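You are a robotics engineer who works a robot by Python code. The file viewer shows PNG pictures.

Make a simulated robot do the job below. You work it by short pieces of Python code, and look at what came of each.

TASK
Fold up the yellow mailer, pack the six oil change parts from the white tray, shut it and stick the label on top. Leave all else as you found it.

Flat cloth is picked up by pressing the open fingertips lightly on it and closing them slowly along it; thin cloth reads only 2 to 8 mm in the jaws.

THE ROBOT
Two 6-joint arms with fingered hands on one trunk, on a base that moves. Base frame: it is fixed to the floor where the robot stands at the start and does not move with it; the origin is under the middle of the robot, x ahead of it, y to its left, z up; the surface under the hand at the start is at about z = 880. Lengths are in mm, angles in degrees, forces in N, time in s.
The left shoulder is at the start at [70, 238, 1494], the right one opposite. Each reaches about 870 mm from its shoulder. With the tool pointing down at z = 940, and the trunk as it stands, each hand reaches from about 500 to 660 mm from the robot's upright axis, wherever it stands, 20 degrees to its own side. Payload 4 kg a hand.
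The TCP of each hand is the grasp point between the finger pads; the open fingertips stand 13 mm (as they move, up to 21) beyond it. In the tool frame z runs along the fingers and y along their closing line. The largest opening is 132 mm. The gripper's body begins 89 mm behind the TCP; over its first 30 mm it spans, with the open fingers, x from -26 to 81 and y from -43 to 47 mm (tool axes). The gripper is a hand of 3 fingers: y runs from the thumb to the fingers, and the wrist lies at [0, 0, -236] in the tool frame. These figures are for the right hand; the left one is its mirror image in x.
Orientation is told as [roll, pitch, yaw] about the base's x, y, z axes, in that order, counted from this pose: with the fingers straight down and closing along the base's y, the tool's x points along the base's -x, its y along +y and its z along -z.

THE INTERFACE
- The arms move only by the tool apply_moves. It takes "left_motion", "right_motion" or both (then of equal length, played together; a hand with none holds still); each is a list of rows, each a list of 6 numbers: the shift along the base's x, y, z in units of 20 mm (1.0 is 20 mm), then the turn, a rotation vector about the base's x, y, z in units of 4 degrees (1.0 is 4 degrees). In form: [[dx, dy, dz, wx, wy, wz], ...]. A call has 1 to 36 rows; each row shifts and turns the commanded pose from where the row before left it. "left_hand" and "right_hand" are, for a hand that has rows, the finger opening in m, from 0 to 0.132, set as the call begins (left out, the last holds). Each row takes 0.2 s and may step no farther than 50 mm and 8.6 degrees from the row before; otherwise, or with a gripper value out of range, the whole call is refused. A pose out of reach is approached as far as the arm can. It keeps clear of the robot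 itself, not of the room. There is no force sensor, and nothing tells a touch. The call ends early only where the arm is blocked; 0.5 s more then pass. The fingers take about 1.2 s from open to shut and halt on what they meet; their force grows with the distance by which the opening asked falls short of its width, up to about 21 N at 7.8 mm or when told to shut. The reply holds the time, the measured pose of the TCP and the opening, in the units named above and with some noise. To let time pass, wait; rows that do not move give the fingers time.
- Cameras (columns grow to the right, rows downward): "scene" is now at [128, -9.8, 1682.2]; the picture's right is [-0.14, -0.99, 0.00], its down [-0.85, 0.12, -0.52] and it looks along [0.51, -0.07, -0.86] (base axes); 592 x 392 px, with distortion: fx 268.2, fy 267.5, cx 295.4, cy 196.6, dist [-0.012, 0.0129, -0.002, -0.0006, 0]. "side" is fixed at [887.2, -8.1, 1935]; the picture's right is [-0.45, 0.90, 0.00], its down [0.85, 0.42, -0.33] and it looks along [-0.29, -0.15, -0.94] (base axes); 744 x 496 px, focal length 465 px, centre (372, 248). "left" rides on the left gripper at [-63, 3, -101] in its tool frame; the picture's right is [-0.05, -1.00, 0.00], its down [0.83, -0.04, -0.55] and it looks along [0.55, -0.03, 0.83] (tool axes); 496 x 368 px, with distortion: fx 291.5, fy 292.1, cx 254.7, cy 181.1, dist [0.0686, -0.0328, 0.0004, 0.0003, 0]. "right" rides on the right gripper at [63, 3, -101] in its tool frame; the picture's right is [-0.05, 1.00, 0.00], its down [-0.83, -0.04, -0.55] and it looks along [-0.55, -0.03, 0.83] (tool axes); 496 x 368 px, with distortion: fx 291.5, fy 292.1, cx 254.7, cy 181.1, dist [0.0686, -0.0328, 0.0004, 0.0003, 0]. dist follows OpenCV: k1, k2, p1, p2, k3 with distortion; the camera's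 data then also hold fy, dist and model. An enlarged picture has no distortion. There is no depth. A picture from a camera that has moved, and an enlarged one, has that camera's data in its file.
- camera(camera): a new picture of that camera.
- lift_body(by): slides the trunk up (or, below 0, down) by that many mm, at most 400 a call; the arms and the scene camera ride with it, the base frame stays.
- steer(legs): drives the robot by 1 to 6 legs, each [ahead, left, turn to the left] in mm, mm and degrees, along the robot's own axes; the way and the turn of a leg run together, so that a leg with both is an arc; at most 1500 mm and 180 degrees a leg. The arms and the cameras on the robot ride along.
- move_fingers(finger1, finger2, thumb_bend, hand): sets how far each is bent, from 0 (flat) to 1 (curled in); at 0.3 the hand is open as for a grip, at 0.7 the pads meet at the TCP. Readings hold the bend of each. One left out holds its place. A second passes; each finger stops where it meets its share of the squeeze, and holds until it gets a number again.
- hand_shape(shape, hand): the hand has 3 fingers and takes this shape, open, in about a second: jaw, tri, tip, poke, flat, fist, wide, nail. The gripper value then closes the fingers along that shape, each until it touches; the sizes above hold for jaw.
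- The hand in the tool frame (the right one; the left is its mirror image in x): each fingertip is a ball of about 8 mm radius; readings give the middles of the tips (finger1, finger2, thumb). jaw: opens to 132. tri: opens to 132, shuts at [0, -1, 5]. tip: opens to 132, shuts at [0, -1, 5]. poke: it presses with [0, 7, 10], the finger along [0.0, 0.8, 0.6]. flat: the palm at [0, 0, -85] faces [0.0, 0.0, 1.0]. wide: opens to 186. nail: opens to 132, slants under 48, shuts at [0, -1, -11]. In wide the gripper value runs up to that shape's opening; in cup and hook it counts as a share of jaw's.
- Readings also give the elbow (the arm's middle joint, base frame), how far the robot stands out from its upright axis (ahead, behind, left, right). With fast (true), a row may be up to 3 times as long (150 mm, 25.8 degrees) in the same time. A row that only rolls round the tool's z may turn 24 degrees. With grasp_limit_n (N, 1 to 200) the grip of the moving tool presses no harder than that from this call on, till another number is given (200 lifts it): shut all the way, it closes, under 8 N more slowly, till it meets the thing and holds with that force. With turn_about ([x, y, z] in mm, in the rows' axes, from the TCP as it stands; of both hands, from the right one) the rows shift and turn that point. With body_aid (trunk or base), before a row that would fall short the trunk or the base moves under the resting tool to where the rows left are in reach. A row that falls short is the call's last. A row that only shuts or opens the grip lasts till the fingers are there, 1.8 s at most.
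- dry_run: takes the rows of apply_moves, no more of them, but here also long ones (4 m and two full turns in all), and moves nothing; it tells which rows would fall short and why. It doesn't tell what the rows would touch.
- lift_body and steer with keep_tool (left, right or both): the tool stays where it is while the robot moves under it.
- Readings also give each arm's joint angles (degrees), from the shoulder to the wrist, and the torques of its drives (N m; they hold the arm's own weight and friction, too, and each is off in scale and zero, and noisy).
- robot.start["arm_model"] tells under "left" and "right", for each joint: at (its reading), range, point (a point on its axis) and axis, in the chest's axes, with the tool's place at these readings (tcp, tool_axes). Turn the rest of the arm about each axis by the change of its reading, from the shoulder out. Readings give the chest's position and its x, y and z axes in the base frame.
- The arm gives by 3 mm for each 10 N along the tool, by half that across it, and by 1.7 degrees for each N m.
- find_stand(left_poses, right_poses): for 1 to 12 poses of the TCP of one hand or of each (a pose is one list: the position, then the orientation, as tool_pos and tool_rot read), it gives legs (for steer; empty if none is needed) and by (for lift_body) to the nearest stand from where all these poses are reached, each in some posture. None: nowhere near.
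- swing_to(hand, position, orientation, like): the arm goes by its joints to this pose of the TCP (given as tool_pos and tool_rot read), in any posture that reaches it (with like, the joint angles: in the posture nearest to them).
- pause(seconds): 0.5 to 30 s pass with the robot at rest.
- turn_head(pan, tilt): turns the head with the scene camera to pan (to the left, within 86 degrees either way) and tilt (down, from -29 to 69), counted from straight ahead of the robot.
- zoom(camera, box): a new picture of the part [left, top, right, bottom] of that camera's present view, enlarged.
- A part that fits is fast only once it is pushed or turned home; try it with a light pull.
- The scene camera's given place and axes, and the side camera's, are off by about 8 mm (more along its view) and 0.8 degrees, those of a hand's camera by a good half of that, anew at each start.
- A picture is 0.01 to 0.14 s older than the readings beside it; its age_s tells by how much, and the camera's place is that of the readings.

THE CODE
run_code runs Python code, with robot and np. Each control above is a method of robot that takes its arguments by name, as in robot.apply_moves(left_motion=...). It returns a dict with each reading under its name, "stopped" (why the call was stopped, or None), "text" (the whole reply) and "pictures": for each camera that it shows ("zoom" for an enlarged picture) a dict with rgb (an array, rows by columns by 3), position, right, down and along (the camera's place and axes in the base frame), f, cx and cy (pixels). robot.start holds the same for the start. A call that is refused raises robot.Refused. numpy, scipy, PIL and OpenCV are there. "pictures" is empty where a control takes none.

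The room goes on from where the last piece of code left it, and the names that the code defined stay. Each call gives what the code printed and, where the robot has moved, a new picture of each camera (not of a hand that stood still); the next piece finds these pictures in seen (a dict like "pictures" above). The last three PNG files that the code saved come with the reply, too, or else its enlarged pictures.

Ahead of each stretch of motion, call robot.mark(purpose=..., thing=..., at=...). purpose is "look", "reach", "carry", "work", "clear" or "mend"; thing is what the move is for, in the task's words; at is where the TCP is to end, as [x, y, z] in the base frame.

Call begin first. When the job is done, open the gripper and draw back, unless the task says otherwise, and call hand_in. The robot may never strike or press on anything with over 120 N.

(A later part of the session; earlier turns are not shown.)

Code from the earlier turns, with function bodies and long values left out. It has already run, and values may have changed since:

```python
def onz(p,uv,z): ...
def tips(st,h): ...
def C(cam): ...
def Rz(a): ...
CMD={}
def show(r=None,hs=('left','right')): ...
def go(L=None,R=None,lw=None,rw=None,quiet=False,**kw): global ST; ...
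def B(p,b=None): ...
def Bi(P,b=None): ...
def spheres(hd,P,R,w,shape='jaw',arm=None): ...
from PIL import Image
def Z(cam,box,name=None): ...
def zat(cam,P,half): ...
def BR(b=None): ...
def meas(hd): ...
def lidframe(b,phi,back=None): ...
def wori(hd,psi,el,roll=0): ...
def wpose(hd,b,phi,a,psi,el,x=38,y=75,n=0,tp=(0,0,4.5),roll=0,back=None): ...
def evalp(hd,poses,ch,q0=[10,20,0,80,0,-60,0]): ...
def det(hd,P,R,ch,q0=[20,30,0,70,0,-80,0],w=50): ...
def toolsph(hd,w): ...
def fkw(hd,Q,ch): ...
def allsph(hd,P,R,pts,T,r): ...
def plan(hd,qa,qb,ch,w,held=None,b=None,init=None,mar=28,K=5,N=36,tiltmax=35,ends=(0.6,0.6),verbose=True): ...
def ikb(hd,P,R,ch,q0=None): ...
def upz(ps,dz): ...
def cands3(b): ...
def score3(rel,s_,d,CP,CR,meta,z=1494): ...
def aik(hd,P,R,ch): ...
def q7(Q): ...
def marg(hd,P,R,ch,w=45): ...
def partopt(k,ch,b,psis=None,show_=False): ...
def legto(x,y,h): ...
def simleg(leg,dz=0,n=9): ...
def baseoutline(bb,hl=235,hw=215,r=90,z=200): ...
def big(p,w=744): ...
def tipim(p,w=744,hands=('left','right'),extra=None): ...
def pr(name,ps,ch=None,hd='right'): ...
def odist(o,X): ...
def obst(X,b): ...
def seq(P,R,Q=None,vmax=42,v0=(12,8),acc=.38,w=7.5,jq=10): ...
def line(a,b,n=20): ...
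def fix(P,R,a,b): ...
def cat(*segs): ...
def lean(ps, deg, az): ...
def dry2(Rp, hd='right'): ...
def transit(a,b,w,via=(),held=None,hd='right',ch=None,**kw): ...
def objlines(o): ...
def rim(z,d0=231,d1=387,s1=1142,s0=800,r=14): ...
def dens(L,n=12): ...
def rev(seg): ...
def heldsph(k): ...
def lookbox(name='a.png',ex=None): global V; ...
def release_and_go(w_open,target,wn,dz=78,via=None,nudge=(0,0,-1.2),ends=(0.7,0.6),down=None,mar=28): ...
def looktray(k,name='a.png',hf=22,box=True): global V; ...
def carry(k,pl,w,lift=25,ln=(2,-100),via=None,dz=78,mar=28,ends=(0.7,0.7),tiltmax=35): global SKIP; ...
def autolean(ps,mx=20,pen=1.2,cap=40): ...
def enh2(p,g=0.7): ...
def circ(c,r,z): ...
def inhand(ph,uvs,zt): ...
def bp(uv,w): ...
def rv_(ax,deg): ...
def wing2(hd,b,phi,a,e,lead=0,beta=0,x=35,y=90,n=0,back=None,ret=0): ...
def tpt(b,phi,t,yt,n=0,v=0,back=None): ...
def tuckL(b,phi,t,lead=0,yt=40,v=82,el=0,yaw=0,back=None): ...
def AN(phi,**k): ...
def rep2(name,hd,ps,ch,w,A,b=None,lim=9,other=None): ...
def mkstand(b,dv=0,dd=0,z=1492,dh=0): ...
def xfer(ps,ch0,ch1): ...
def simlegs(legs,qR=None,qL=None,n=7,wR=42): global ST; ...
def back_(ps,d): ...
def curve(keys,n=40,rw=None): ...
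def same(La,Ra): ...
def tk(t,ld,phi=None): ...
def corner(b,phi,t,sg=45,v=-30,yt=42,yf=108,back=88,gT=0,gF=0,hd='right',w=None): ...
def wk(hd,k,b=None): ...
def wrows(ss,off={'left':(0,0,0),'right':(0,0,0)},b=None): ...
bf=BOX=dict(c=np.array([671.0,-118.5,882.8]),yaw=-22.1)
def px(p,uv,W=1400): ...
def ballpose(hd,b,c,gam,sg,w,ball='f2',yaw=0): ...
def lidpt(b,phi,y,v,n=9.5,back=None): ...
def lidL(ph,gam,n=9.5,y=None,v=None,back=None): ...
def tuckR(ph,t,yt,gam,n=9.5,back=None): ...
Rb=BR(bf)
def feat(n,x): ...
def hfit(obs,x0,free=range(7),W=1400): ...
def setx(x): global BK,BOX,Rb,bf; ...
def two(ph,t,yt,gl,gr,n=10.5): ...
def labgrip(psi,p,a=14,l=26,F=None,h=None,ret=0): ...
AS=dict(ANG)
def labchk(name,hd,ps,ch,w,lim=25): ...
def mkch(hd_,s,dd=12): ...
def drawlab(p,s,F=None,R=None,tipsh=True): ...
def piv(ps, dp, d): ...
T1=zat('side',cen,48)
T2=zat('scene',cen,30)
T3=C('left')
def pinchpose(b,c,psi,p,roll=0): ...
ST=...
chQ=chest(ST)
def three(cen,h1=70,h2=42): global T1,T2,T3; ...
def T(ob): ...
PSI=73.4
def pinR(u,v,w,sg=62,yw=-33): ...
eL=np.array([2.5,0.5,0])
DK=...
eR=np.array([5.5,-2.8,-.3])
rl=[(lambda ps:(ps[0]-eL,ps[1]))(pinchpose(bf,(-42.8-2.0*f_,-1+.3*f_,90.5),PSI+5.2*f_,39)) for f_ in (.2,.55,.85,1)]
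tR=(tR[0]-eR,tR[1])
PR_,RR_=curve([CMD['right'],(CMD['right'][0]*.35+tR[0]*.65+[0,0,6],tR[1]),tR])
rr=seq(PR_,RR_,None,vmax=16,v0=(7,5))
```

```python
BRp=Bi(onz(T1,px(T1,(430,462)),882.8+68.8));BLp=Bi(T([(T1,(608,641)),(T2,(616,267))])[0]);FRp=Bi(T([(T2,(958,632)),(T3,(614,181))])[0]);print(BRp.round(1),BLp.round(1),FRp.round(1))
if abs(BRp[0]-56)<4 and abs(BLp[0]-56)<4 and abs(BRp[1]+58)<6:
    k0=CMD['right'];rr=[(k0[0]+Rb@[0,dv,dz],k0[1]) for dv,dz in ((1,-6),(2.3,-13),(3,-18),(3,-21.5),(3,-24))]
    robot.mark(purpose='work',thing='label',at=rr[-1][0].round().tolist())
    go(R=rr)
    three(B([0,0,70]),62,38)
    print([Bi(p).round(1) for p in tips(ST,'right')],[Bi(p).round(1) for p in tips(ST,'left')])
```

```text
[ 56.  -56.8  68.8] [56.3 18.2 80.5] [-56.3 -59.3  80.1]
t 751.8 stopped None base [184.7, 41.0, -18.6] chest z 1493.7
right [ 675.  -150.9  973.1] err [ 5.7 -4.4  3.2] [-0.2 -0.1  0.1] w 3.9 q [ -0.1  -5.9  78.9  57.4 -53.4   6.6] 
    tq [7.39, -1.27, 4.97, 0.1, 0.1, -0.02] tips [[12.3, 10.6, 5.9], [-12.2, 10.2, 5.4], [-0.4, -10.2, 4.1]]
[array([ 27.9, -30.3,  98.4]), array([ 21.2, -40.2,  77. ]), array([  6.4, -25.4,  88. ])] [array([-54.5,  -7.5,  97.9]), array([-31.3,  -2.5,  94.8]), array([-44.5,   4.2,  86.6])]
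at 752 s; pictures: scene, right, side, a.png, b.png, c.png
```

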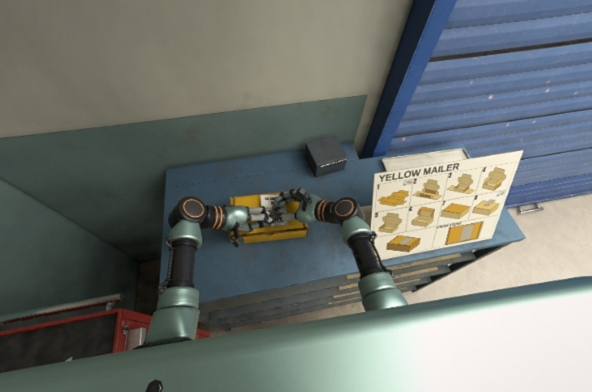

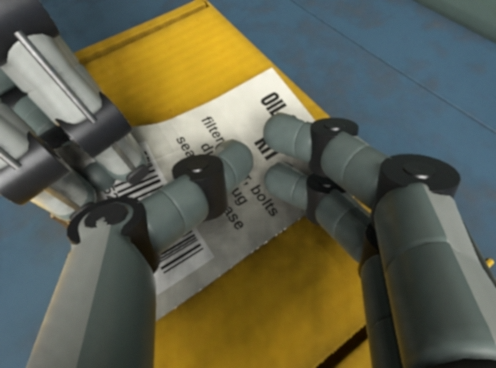

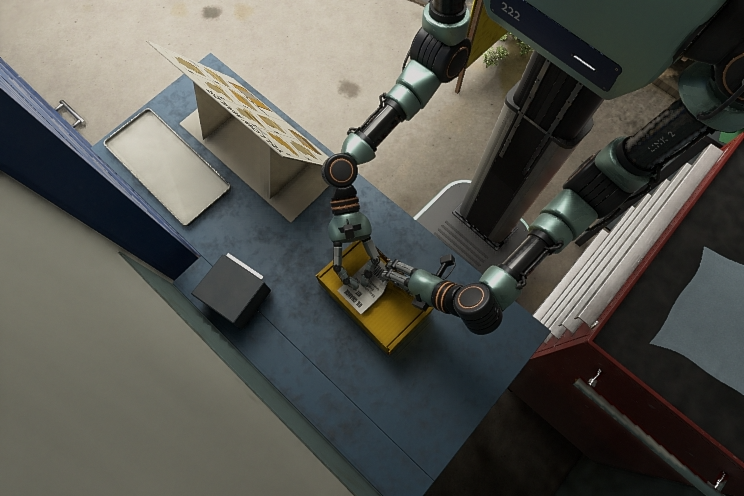

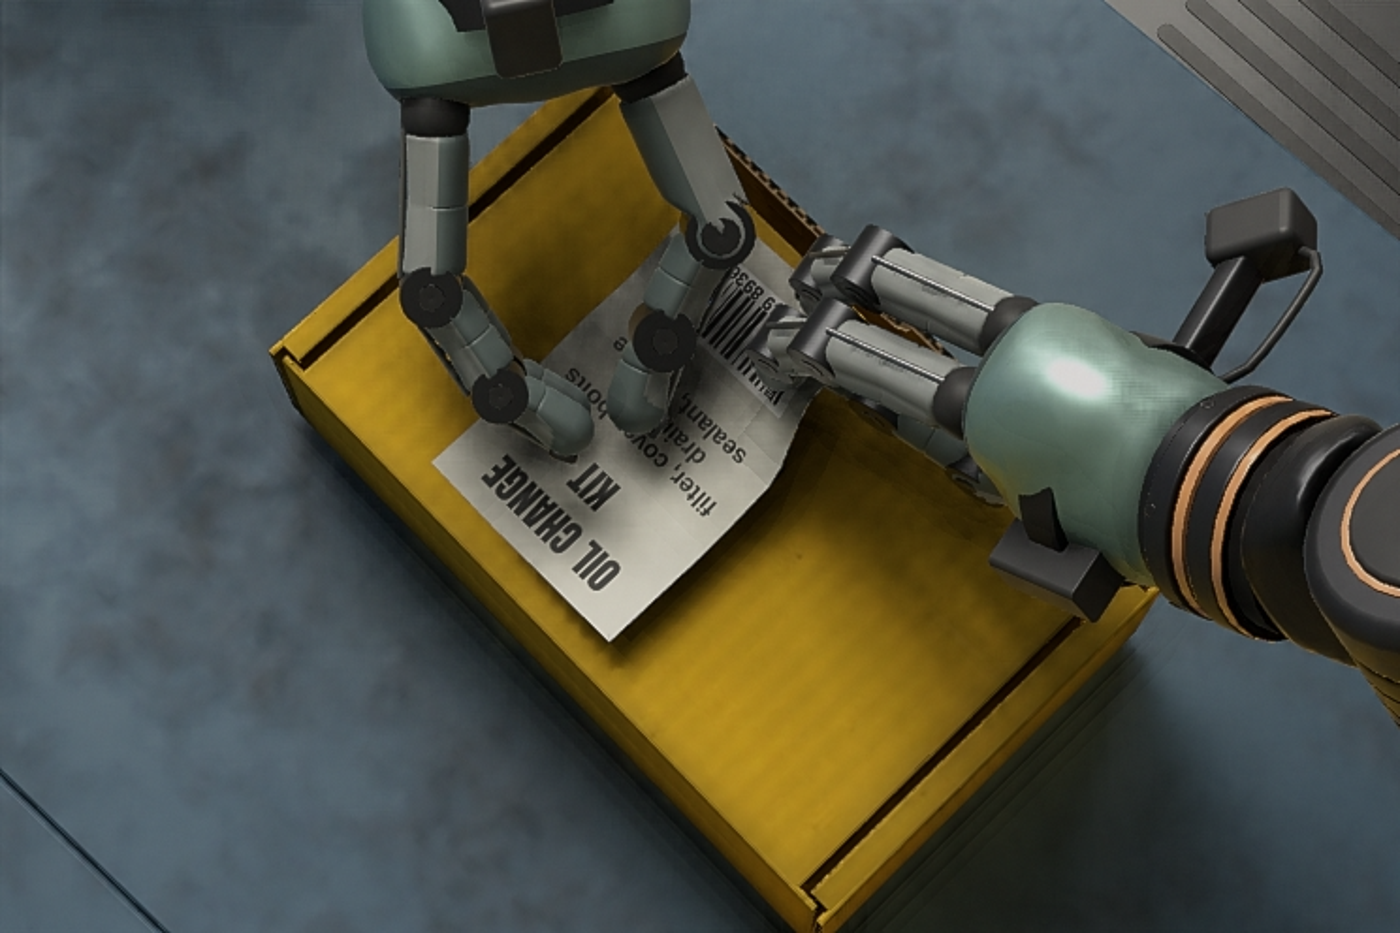

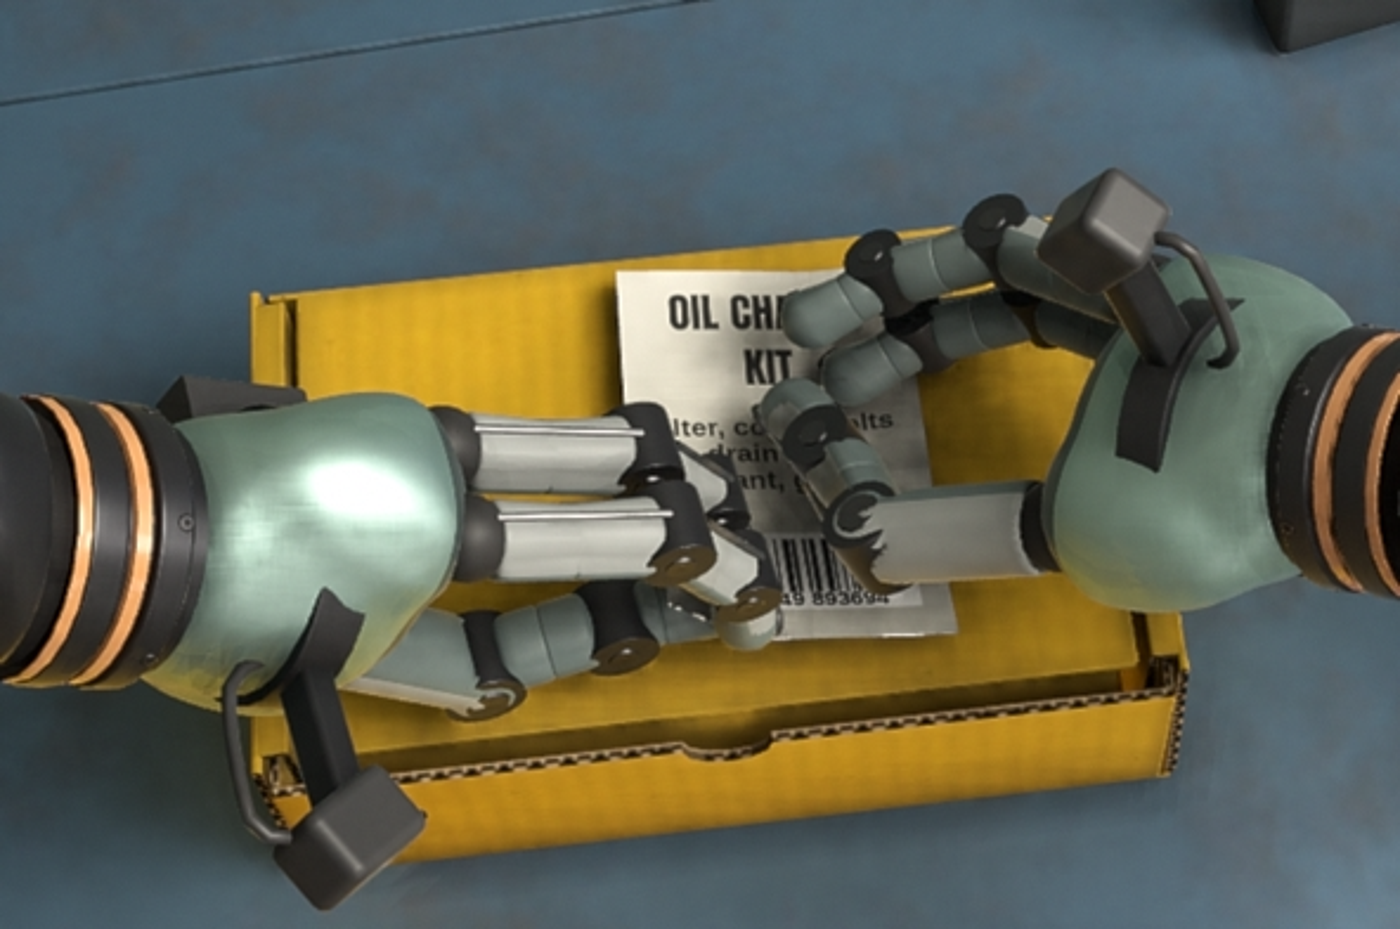

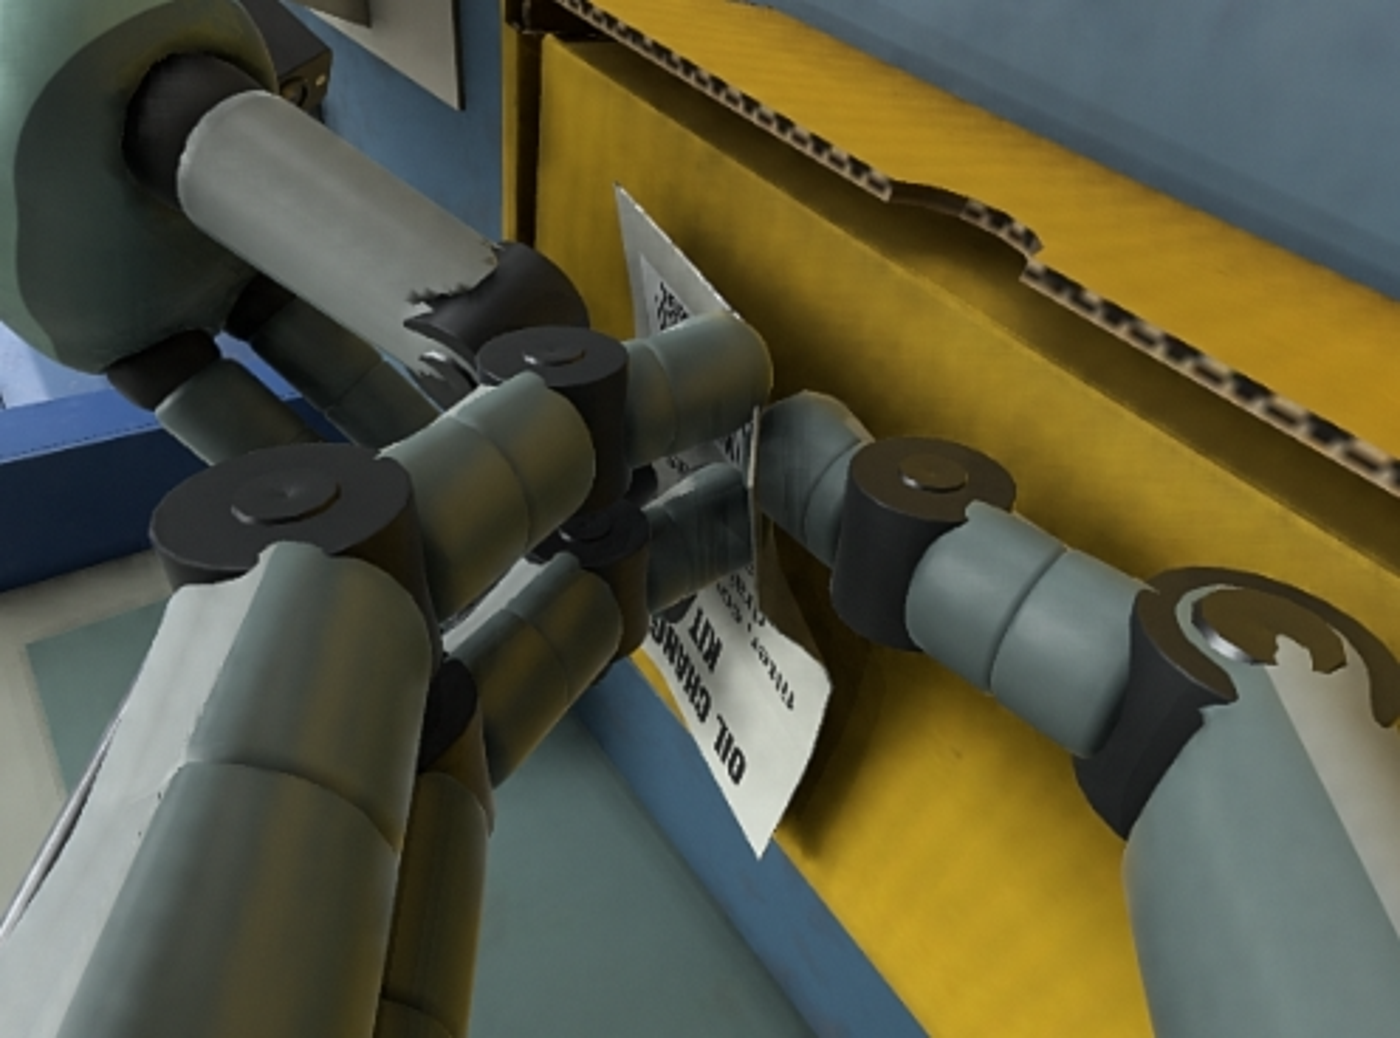

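```python
k0=CMD['left'];rl=[k0]+[(k0[0]+Rb@np.array(d,float),k0[1]) for d in ((-2,4,0),(-6,13,1),(-11,25,4),(-14,35,9))]
for ps in rl: labchk('l','left',(ps[0]+eL,ps[1]),chQ,16,lim=12)
robot.mark(purpose='clear',thing='label',at=rl[-1][0].round().tolist())
go(L=rl,lw=16)
three(B([0,0,70]),62,38)
```

```text
l [4, -6, 81, 45, -79, -87] reach118 box:th:-1
l [4, -5, 82, 46, -79, -87] reach119 box:th:-1
l [3, -4, 83, 47, -79, -86] reach123 box:th:-0
l [2, -2, 85, 49, -80, -86] reach129 box:th:3
l [1, -1, 87, 50, -81, -85] reach135 box:th:8
t 754.1 stopped None base [184.7, 41.0, -18.6] chest z 1493.6
left [630.9 -62.2 985.5] err [ 2.1 -2.6 -0. ] [ 0.6  0.4 -0.1] w 15.8 q [  1.3  -1.7  87.4  48.6 -81.7 -84.3] 
    tq [6.73, 0.98, 5.79, 0.65, -0.25, 0.02] tips [[-12.4, 15.6, 5.8], [11.7, 16.5, 4.6], [-0.3, -17.5, 5.1]]
at 754 s; pictures: scene, left, side, a.png, b.png, c.png
```

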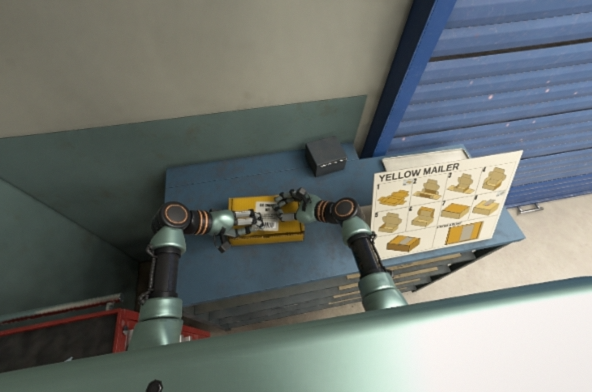

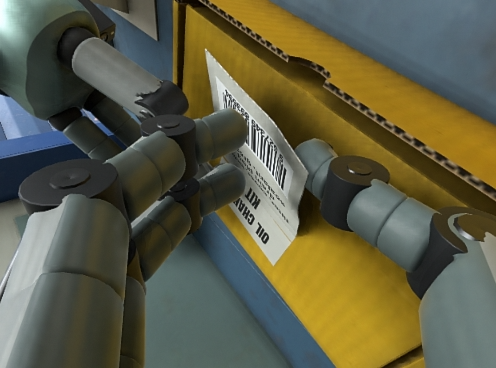

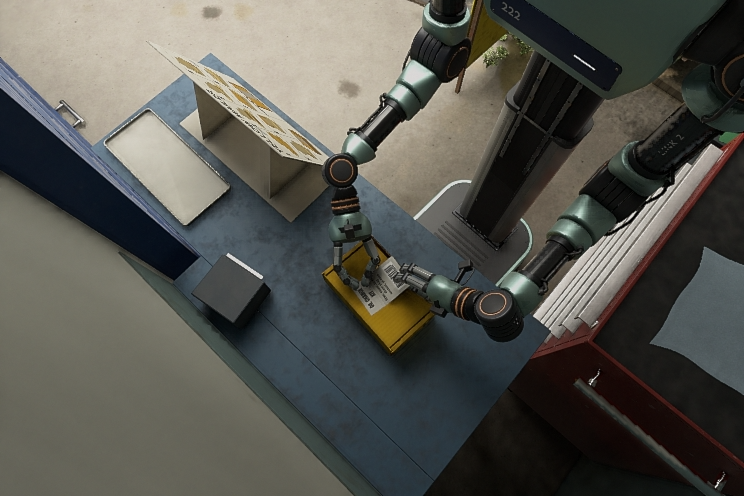

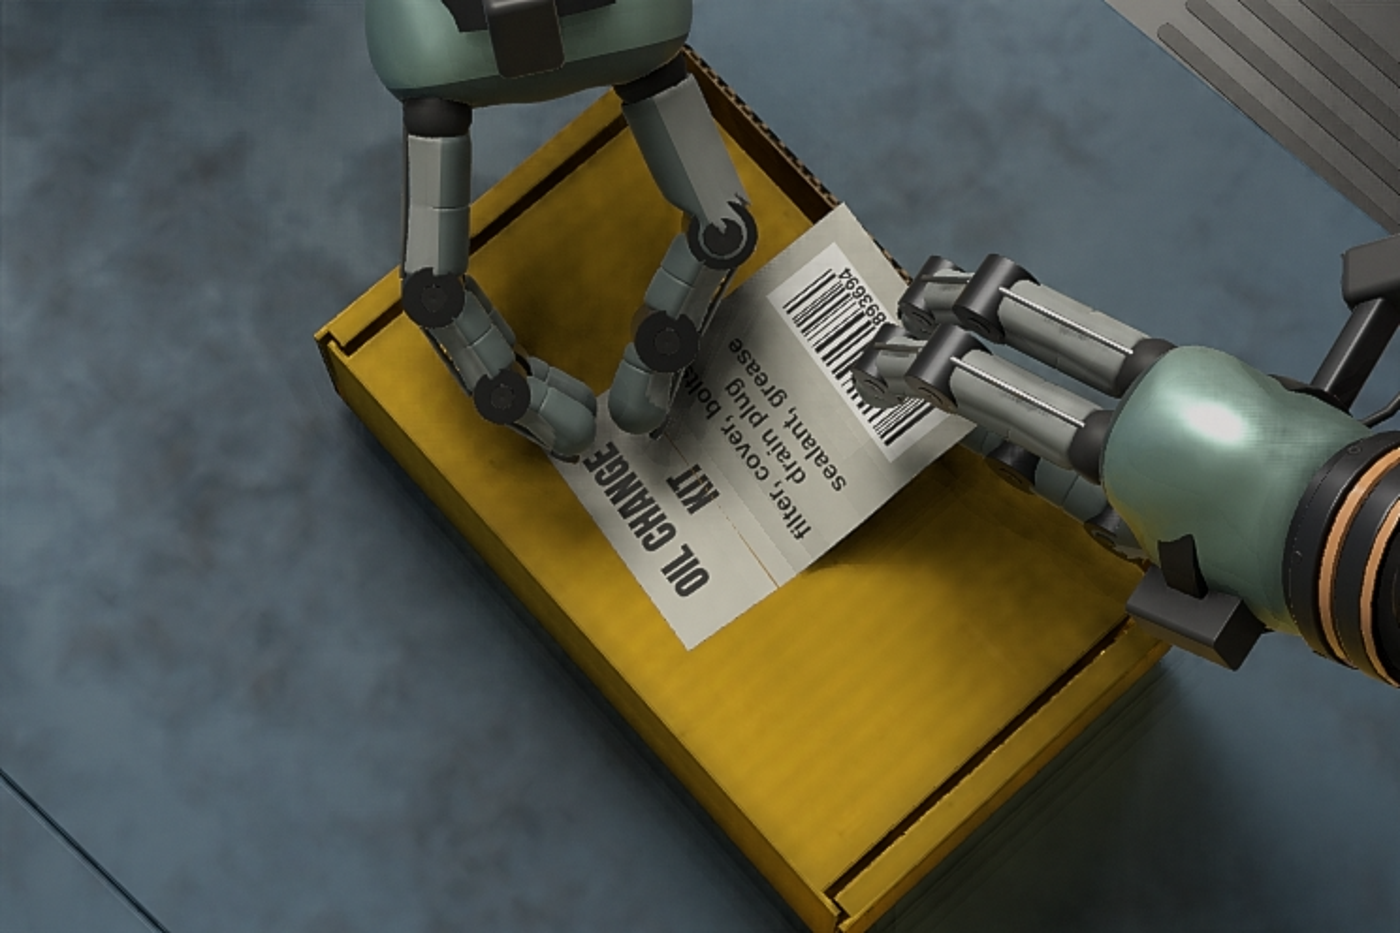

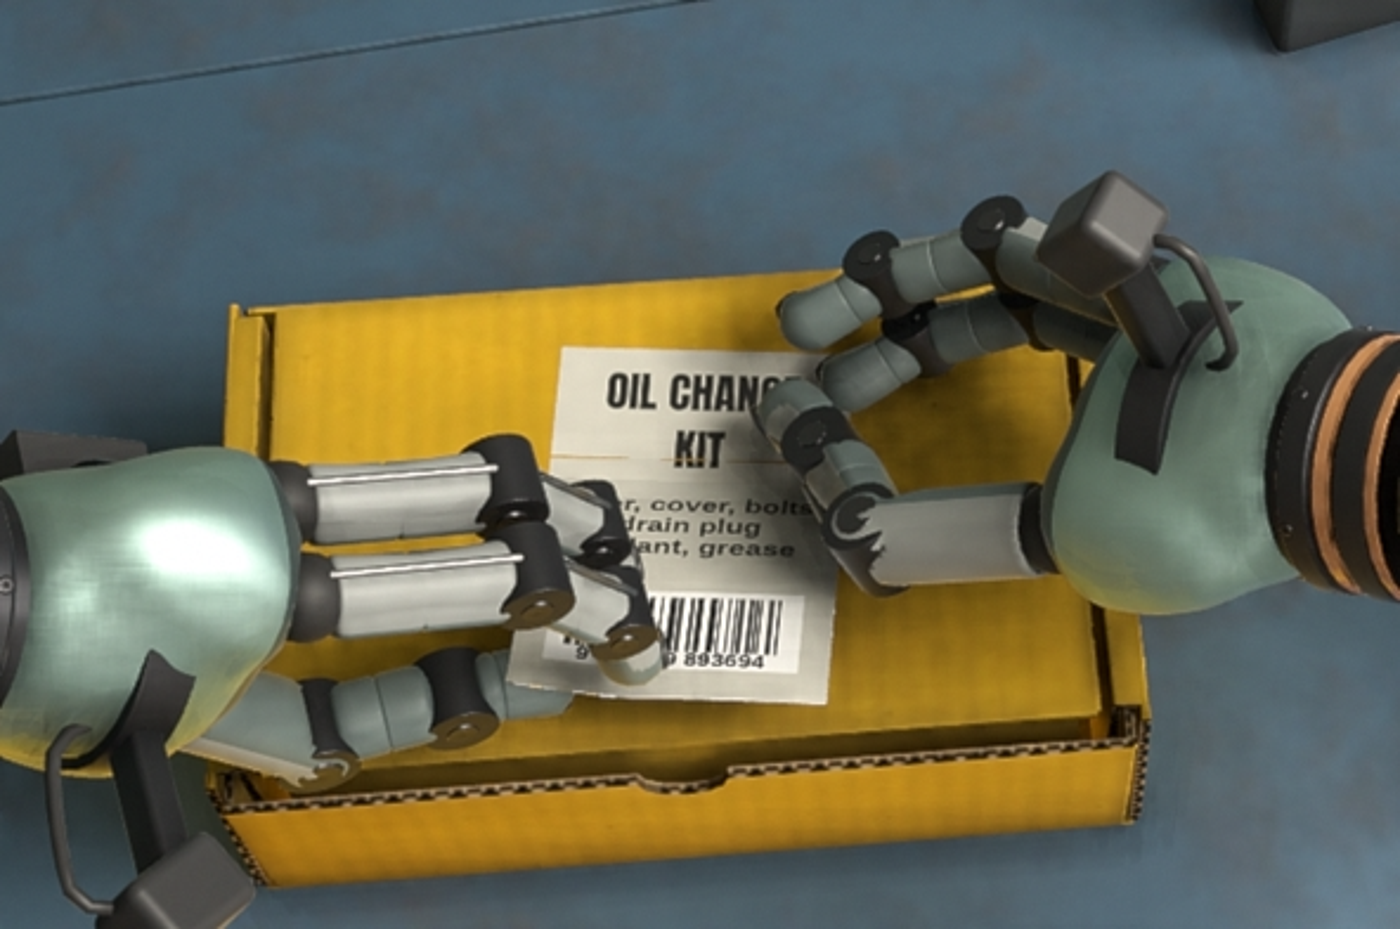

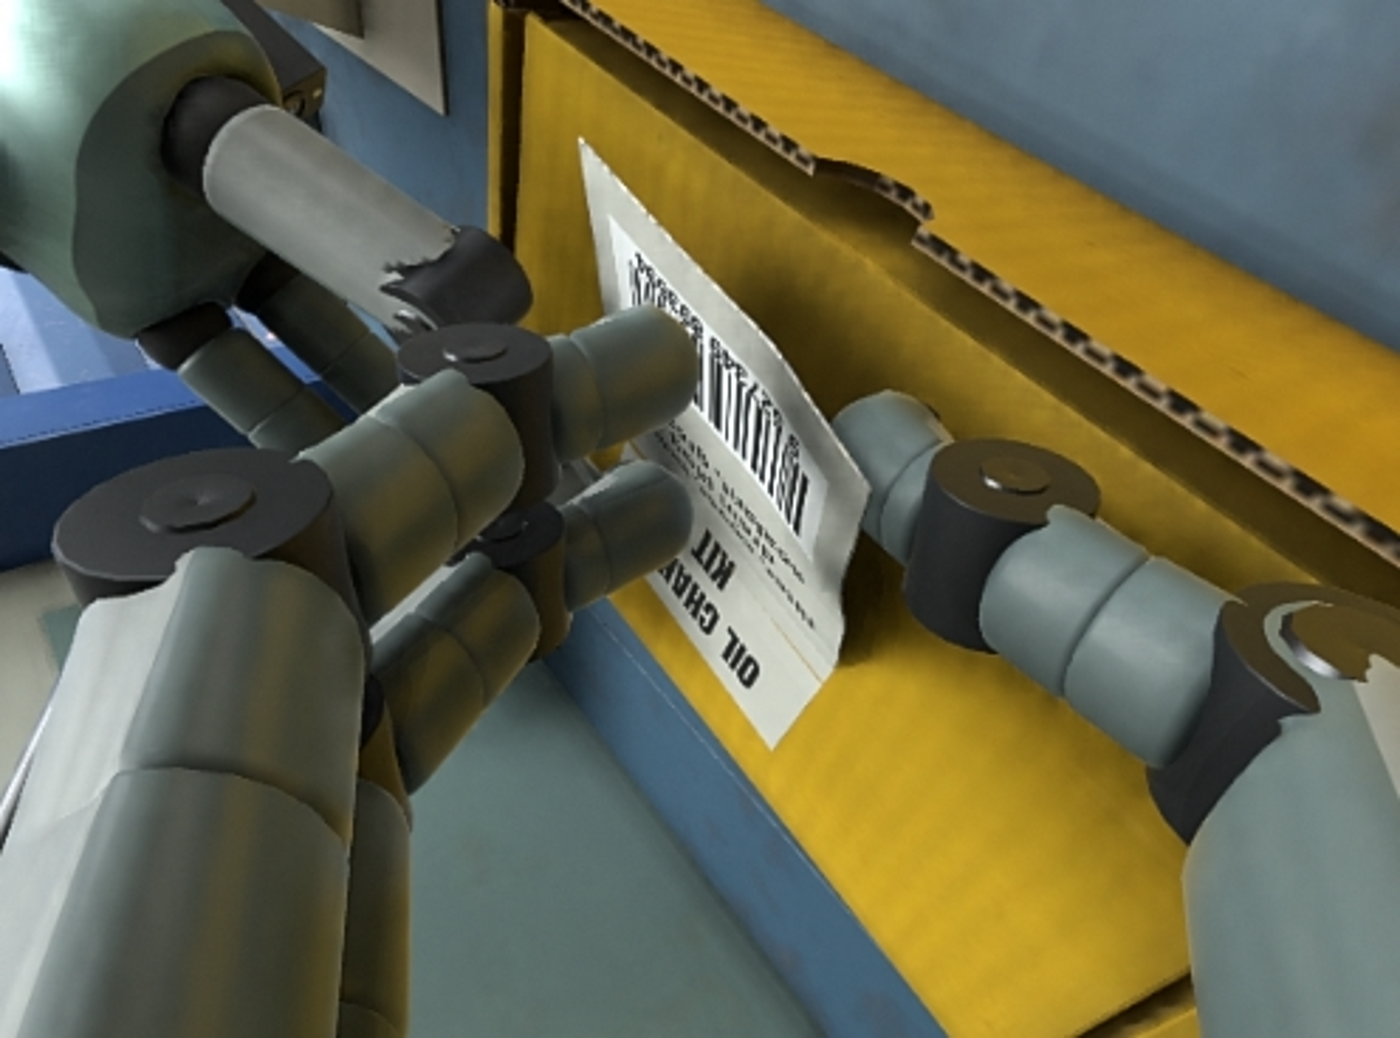

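```python
def onw(p,uv,w): return onz(p,px(p,uv),882.8+w)
HRn=onw(T1,(349,355),68.5);HLn,e=T([(T1,(829,897)),(T2,(274,314))]);KRn=onw(T2,(1102,715),65.5);print(Bi(HRn).round(1),Bi(HLn).round(1),e,Bi(KRn).round(1))
d_=HLn-HRn;yaw=np.degrees(np.arctan2(d_[1],d_[0]))-90;c=(HLn+HRn)/2-Rz(yaw)@[64,0,0];c[2]=882.8;bn=dict(c=c,yaw=yaw);print(bn,Bi(c).round(1),Bi(KRn,bn).round(1))
for k,ob in {'FR':[(T1,(843,201)),(T2,(827,704)),(T3,(582,137))],'BL':[(T1,(691,651)),(T2,(563,346)),(T3,(773,749))],'FL':[(T1,(978,428)),(T2,(506,681)),(T3,(869,489))],'crL':[(T1,(780,588)),(T2,(552,457))]}.items():
    X,e=T(ob);print(k,Bi(X,bn).round(1),e,Bi(T(ob[:2])[0],bn).round(1))
print('L',[Bi(p,bn).round(1) for p in tips(ST,'left')],'R',[Bi(p,bn).round(1) for p in tips(ST,'right')]);show(ST)
z=Z('left',[240,100,380,240]);Image.fromarray(z['rgb']).resize((1100,int(1100*z['rgb'].shape[0]/z['rgb'].shape[1])),Image.BICUBIC).save('a.png')
z=zat('scene',B([-30,10,80],bn),20);Image.fromarray(z['rgb']).resize((1400,930),Image.BICUBIC).save('b.png')
Image.fromarray(C('right')['rgb']).resize((1240,920),Image.BICUBIC).save('c.png')
```

```text
[ 51.4 -97.   68.5] [ 60.1 110.2  66.9] [1.2, 1.2] [-77.6 -92.8  65.5]
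{'c': array([ 669.7, -103.1,  882.8]), 'yaw': np.float64(-22.47310788548991)} [-8.2  9.3  0. ] [ -65.1 -104.9   65.5]
FR [-69.  -37.5  95.9] [0.4, 1.2, 1.2] [-69.5 -37.7  94.2]
BL [47.  27.  71.4] [1.3, 0.8, 0.8] [47.3 27.3 69.5]
FL [-55.   36.6  94.7] [2.6, 3.0, 3.1] [-54.5  37.9  88. ]
crL [15.8 30.4 67.4] [0.6, 0.6] [15.8 30.4 67.4]
L [array([-60.1,   6.1, 111.2]), array([-36.8,  12.1, 112.4]), array([-53.7,  29.9,  86. ])] R [array([ 37.2, -37.7,  98.1]), array([ 28.7, -46.9,  76.7]), array([ 15.5, -33.7,  87.7])]
t 754.1 stopped None base [184.7, 41.0, -18.6] chest z 1493.6
left [630.9 -62.2 985.5] err [ 2.1 -2.6 -0. ] [ 0.6  0.4 -0.1] w 15.8 q [  1.3  -1.7  87.4  48.6 -81.7 -84.3] 
    tq [6.73, 0.98, 5.79, 0.65, -0.25, 0.02] tips [[-12.4, 15.6, 5.8], [11.7, 16.5, 4.6], [-0.3, -17.5, 5.1]]
right [ 674.6 -150.4  972.8] err [ 5.3 -3.9  2.9] [-0.2 -0.1  0.1] w 3.6 q [ -0.1  -5.9  78.8  57.5 -53.3   6.4] 
    tq [6.61, -0.87, 4.01, -0.28, 0.36, -0.05] tips [[12.3, 10.6, 5.9], [-12.4, 7.8, 5.1], [-0.4, -10.2, 4.1]]
at 754 s; pictures: a.png, b.png, c.png
```

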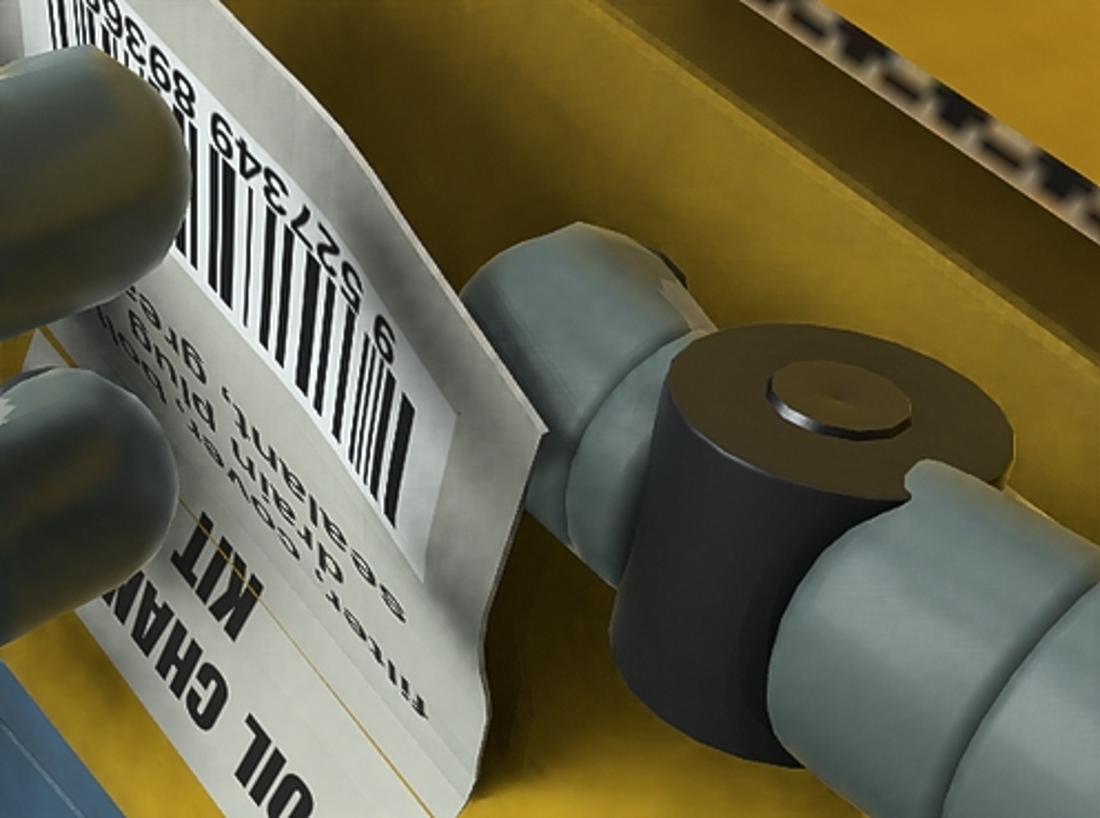

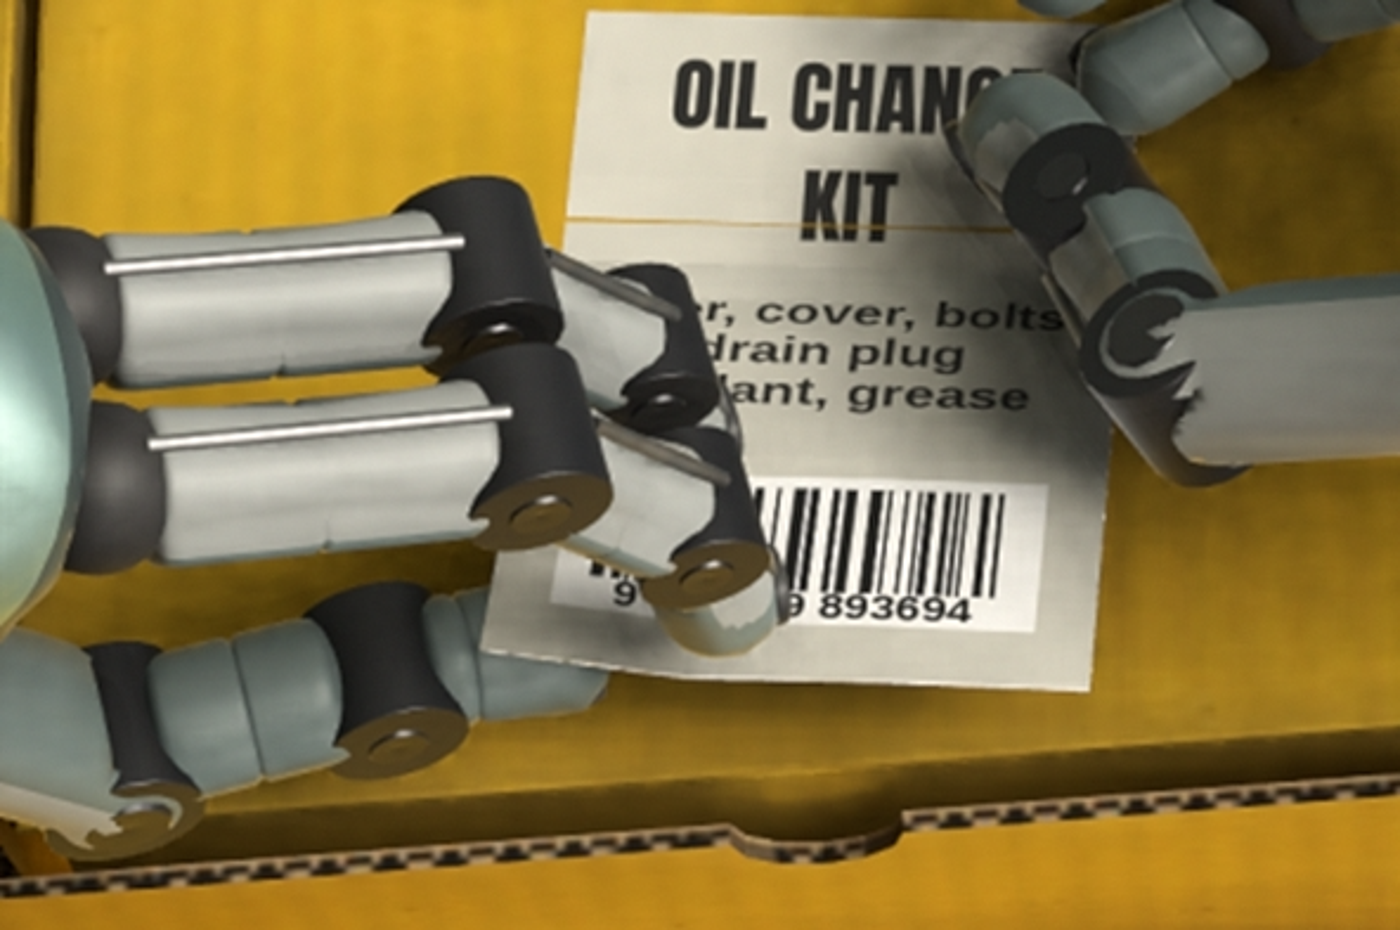

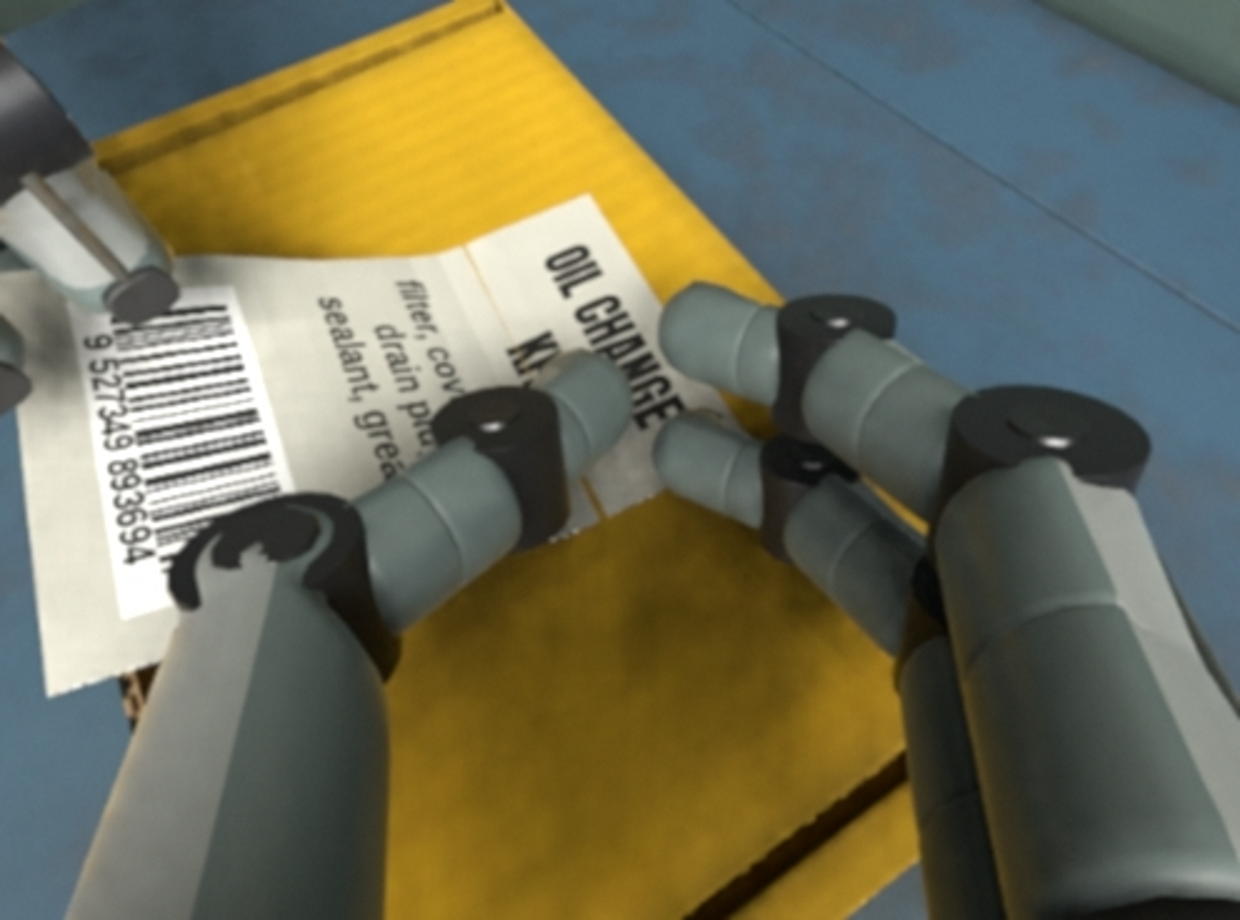

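```python
U1=zat('side',B([0,-5,75],bn),32);Image.fromarray(U1['rgb']).resize((1400,933),Image.BICUBIC).save('a.png')
U2=Z('left',[220,170,330,280]);Image.fromarray(U2['rgb']).resize((1100,int(1100*U2['rgb'].shape[0]/U2['rgb'].shape[1])),Image.BICUBIC).save('b.png')
U3=Z('right',[130,60,330,230]);Image.fromarray(U3['rgb']).resize((1200,int(1200*U3['rgb'].shape[0]/U3['rgb'].shape[1])),Image.BICUBIC).save('c.png')
```

```text
at 754 s; pictures: a.png, b.png, c.png
```

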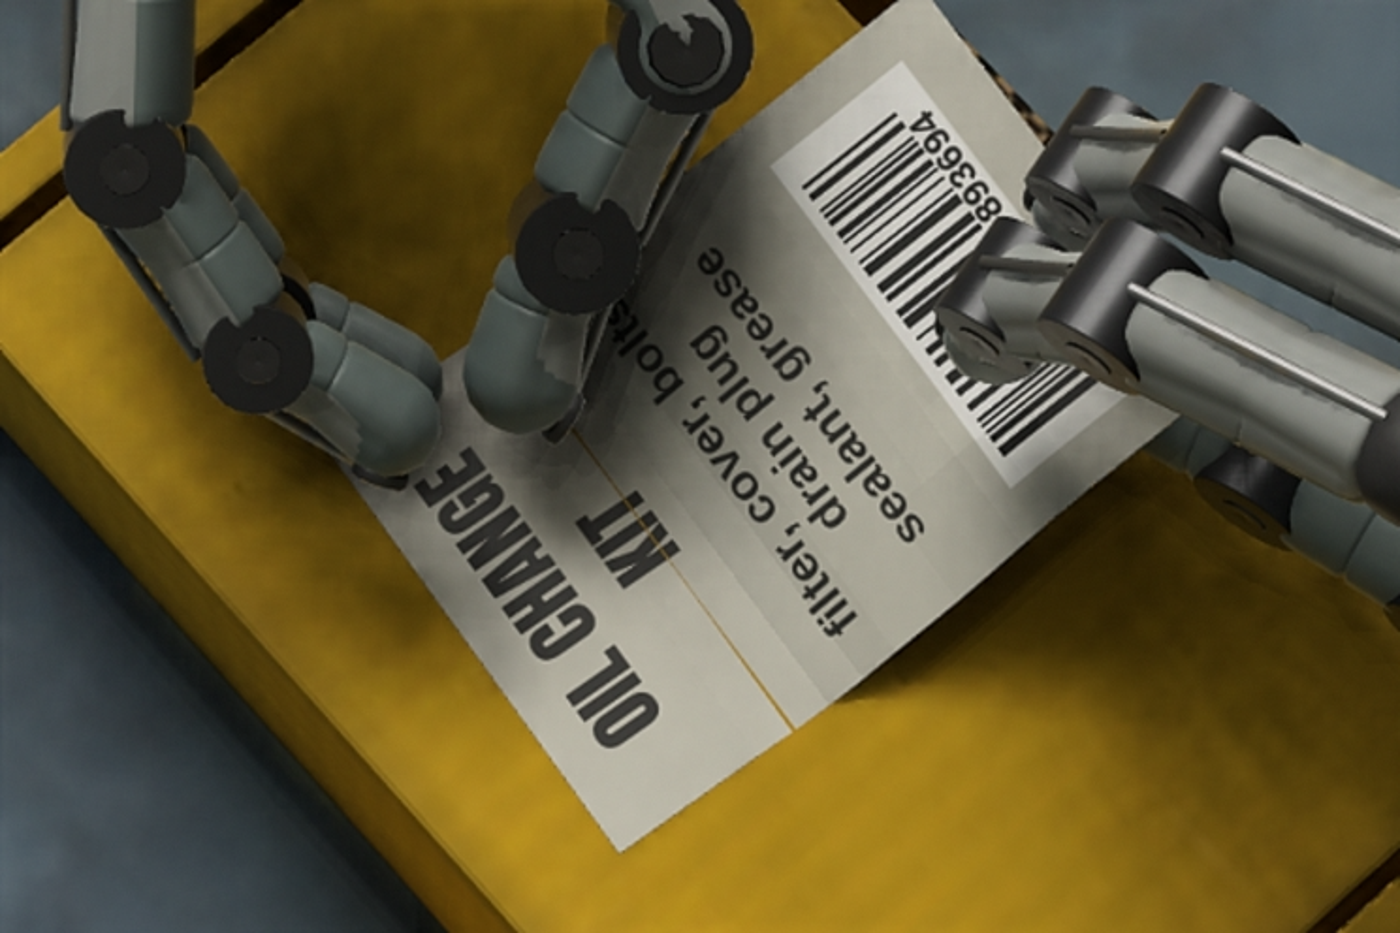

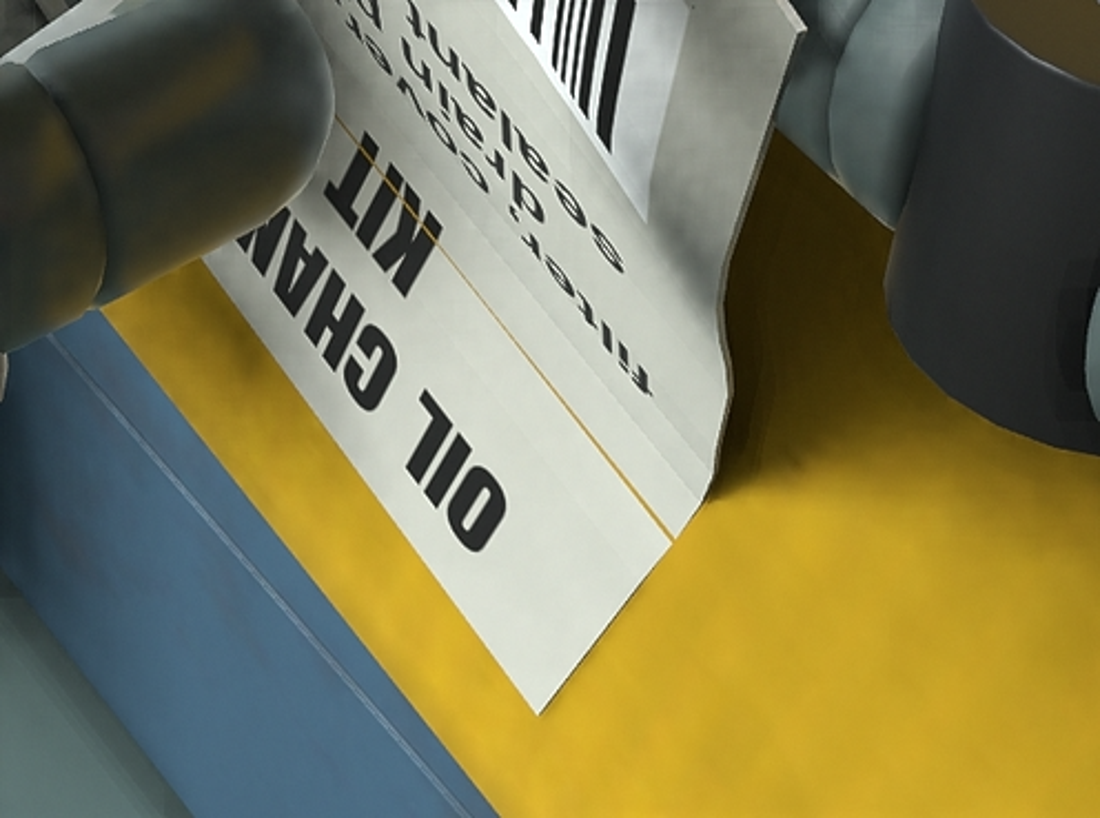

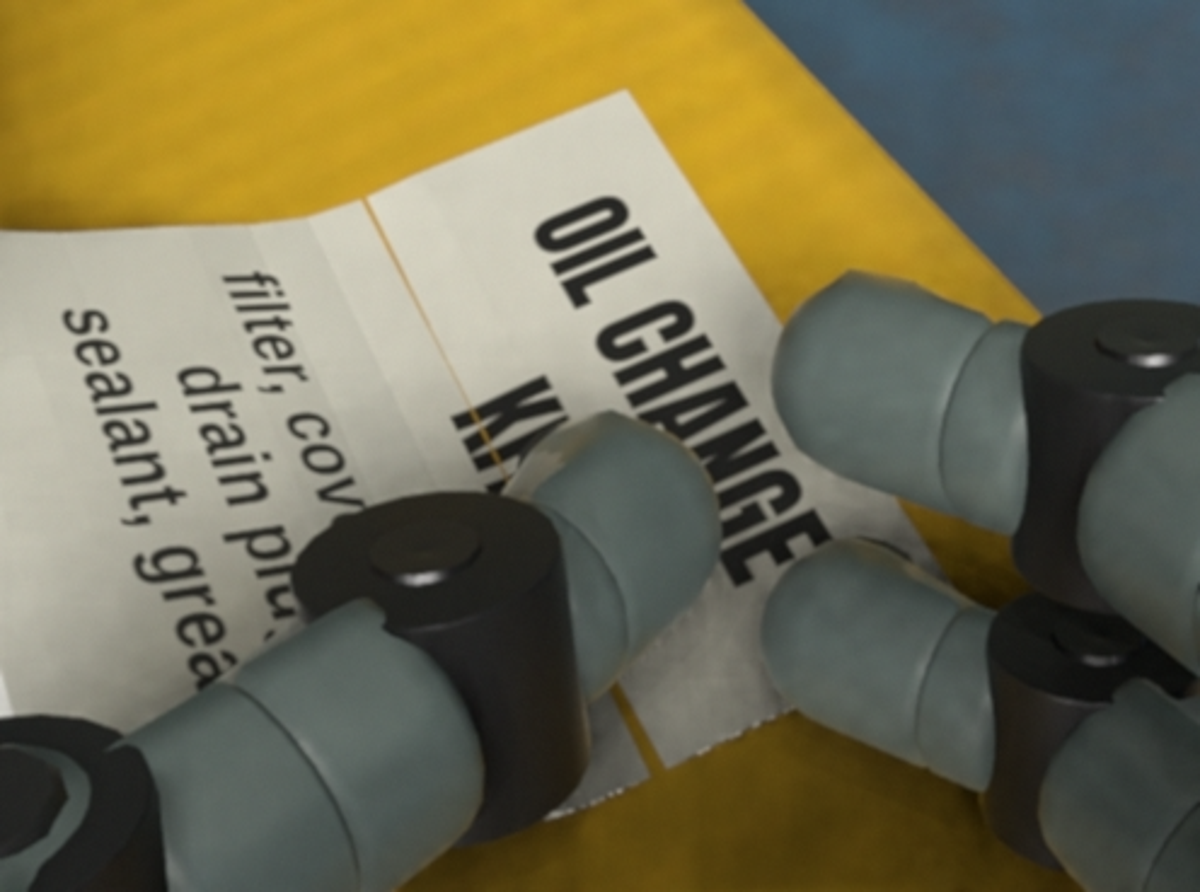

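```python
bf=BOX=bn;Rb=BR(bf)
k0=CMD['right'];rr=[(k0[0]+Rb@np.array(d,float),k0[1]) for d in ((0,0,5),(-2,-3,11),(-7,-10,15),(-13,-17,15),(-16,-20,13))]
rr=[(p,Rz(-8*f_)@R) for (p,R),f_ in zip(rr,(0,.1,.4,.8,1))]
rep2('r','right',(rr[-1][0]+[5,-4,0],rr[-1][1]),chQ,4,AS)
robot.mark(purpose='mend',thing='label',at=rr[-1][0].round().tolist())
go(R=rr)
U1b=zat('side',B([0,-5,75],bn),32);Image.fromarray(U1b['rgb']).resize((1400,933),Image.BICUBIC).save('a.png')
U2b=Z('left',[220,170,330,280]);Image.fromarray(U2b['rgb']).resize((1100,int(1100*U2b['rgb'].shape[0]/U2b['rgb'].shape[1])),Image.BICUBIC).save('b.png')
Image.fromarray(C('right')['rgb']).resize((1240,920),Image.BICUBIC).save('c.png')
print([Bi(p).round(1) for p in tips(ST,'right')])
```

```text
r r [-7, -7, 88, 54, -48, 13] reach139 
t 755.7 stopped None base [184.7, 41.0, -18.6] chest z 1493.6
right [ 651.7 -163.3  983.1] err [ 4.8 -4.4  0.2] [-0.1 -0.3 -0.2] w 3.6 q [ -8.   -6.6  88.9  53.9 -48.1  13.2] 
    tq [6.7, -2.37, 7.19, 0.63, 0.15, -0.09] tips [[12.3, 10.6, 5.9], [-12.4, 10.4, 4.3], [-0.4, -10.2, 4.1]]
[array([ 21.4, -60.6, 108.5]), array([ 13.2, -70.6,  87.4]), array([  0.5, -53.4,  98. ])]
at 756 s; pictures: scene, right, side, a.png, b.png, c.png
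```

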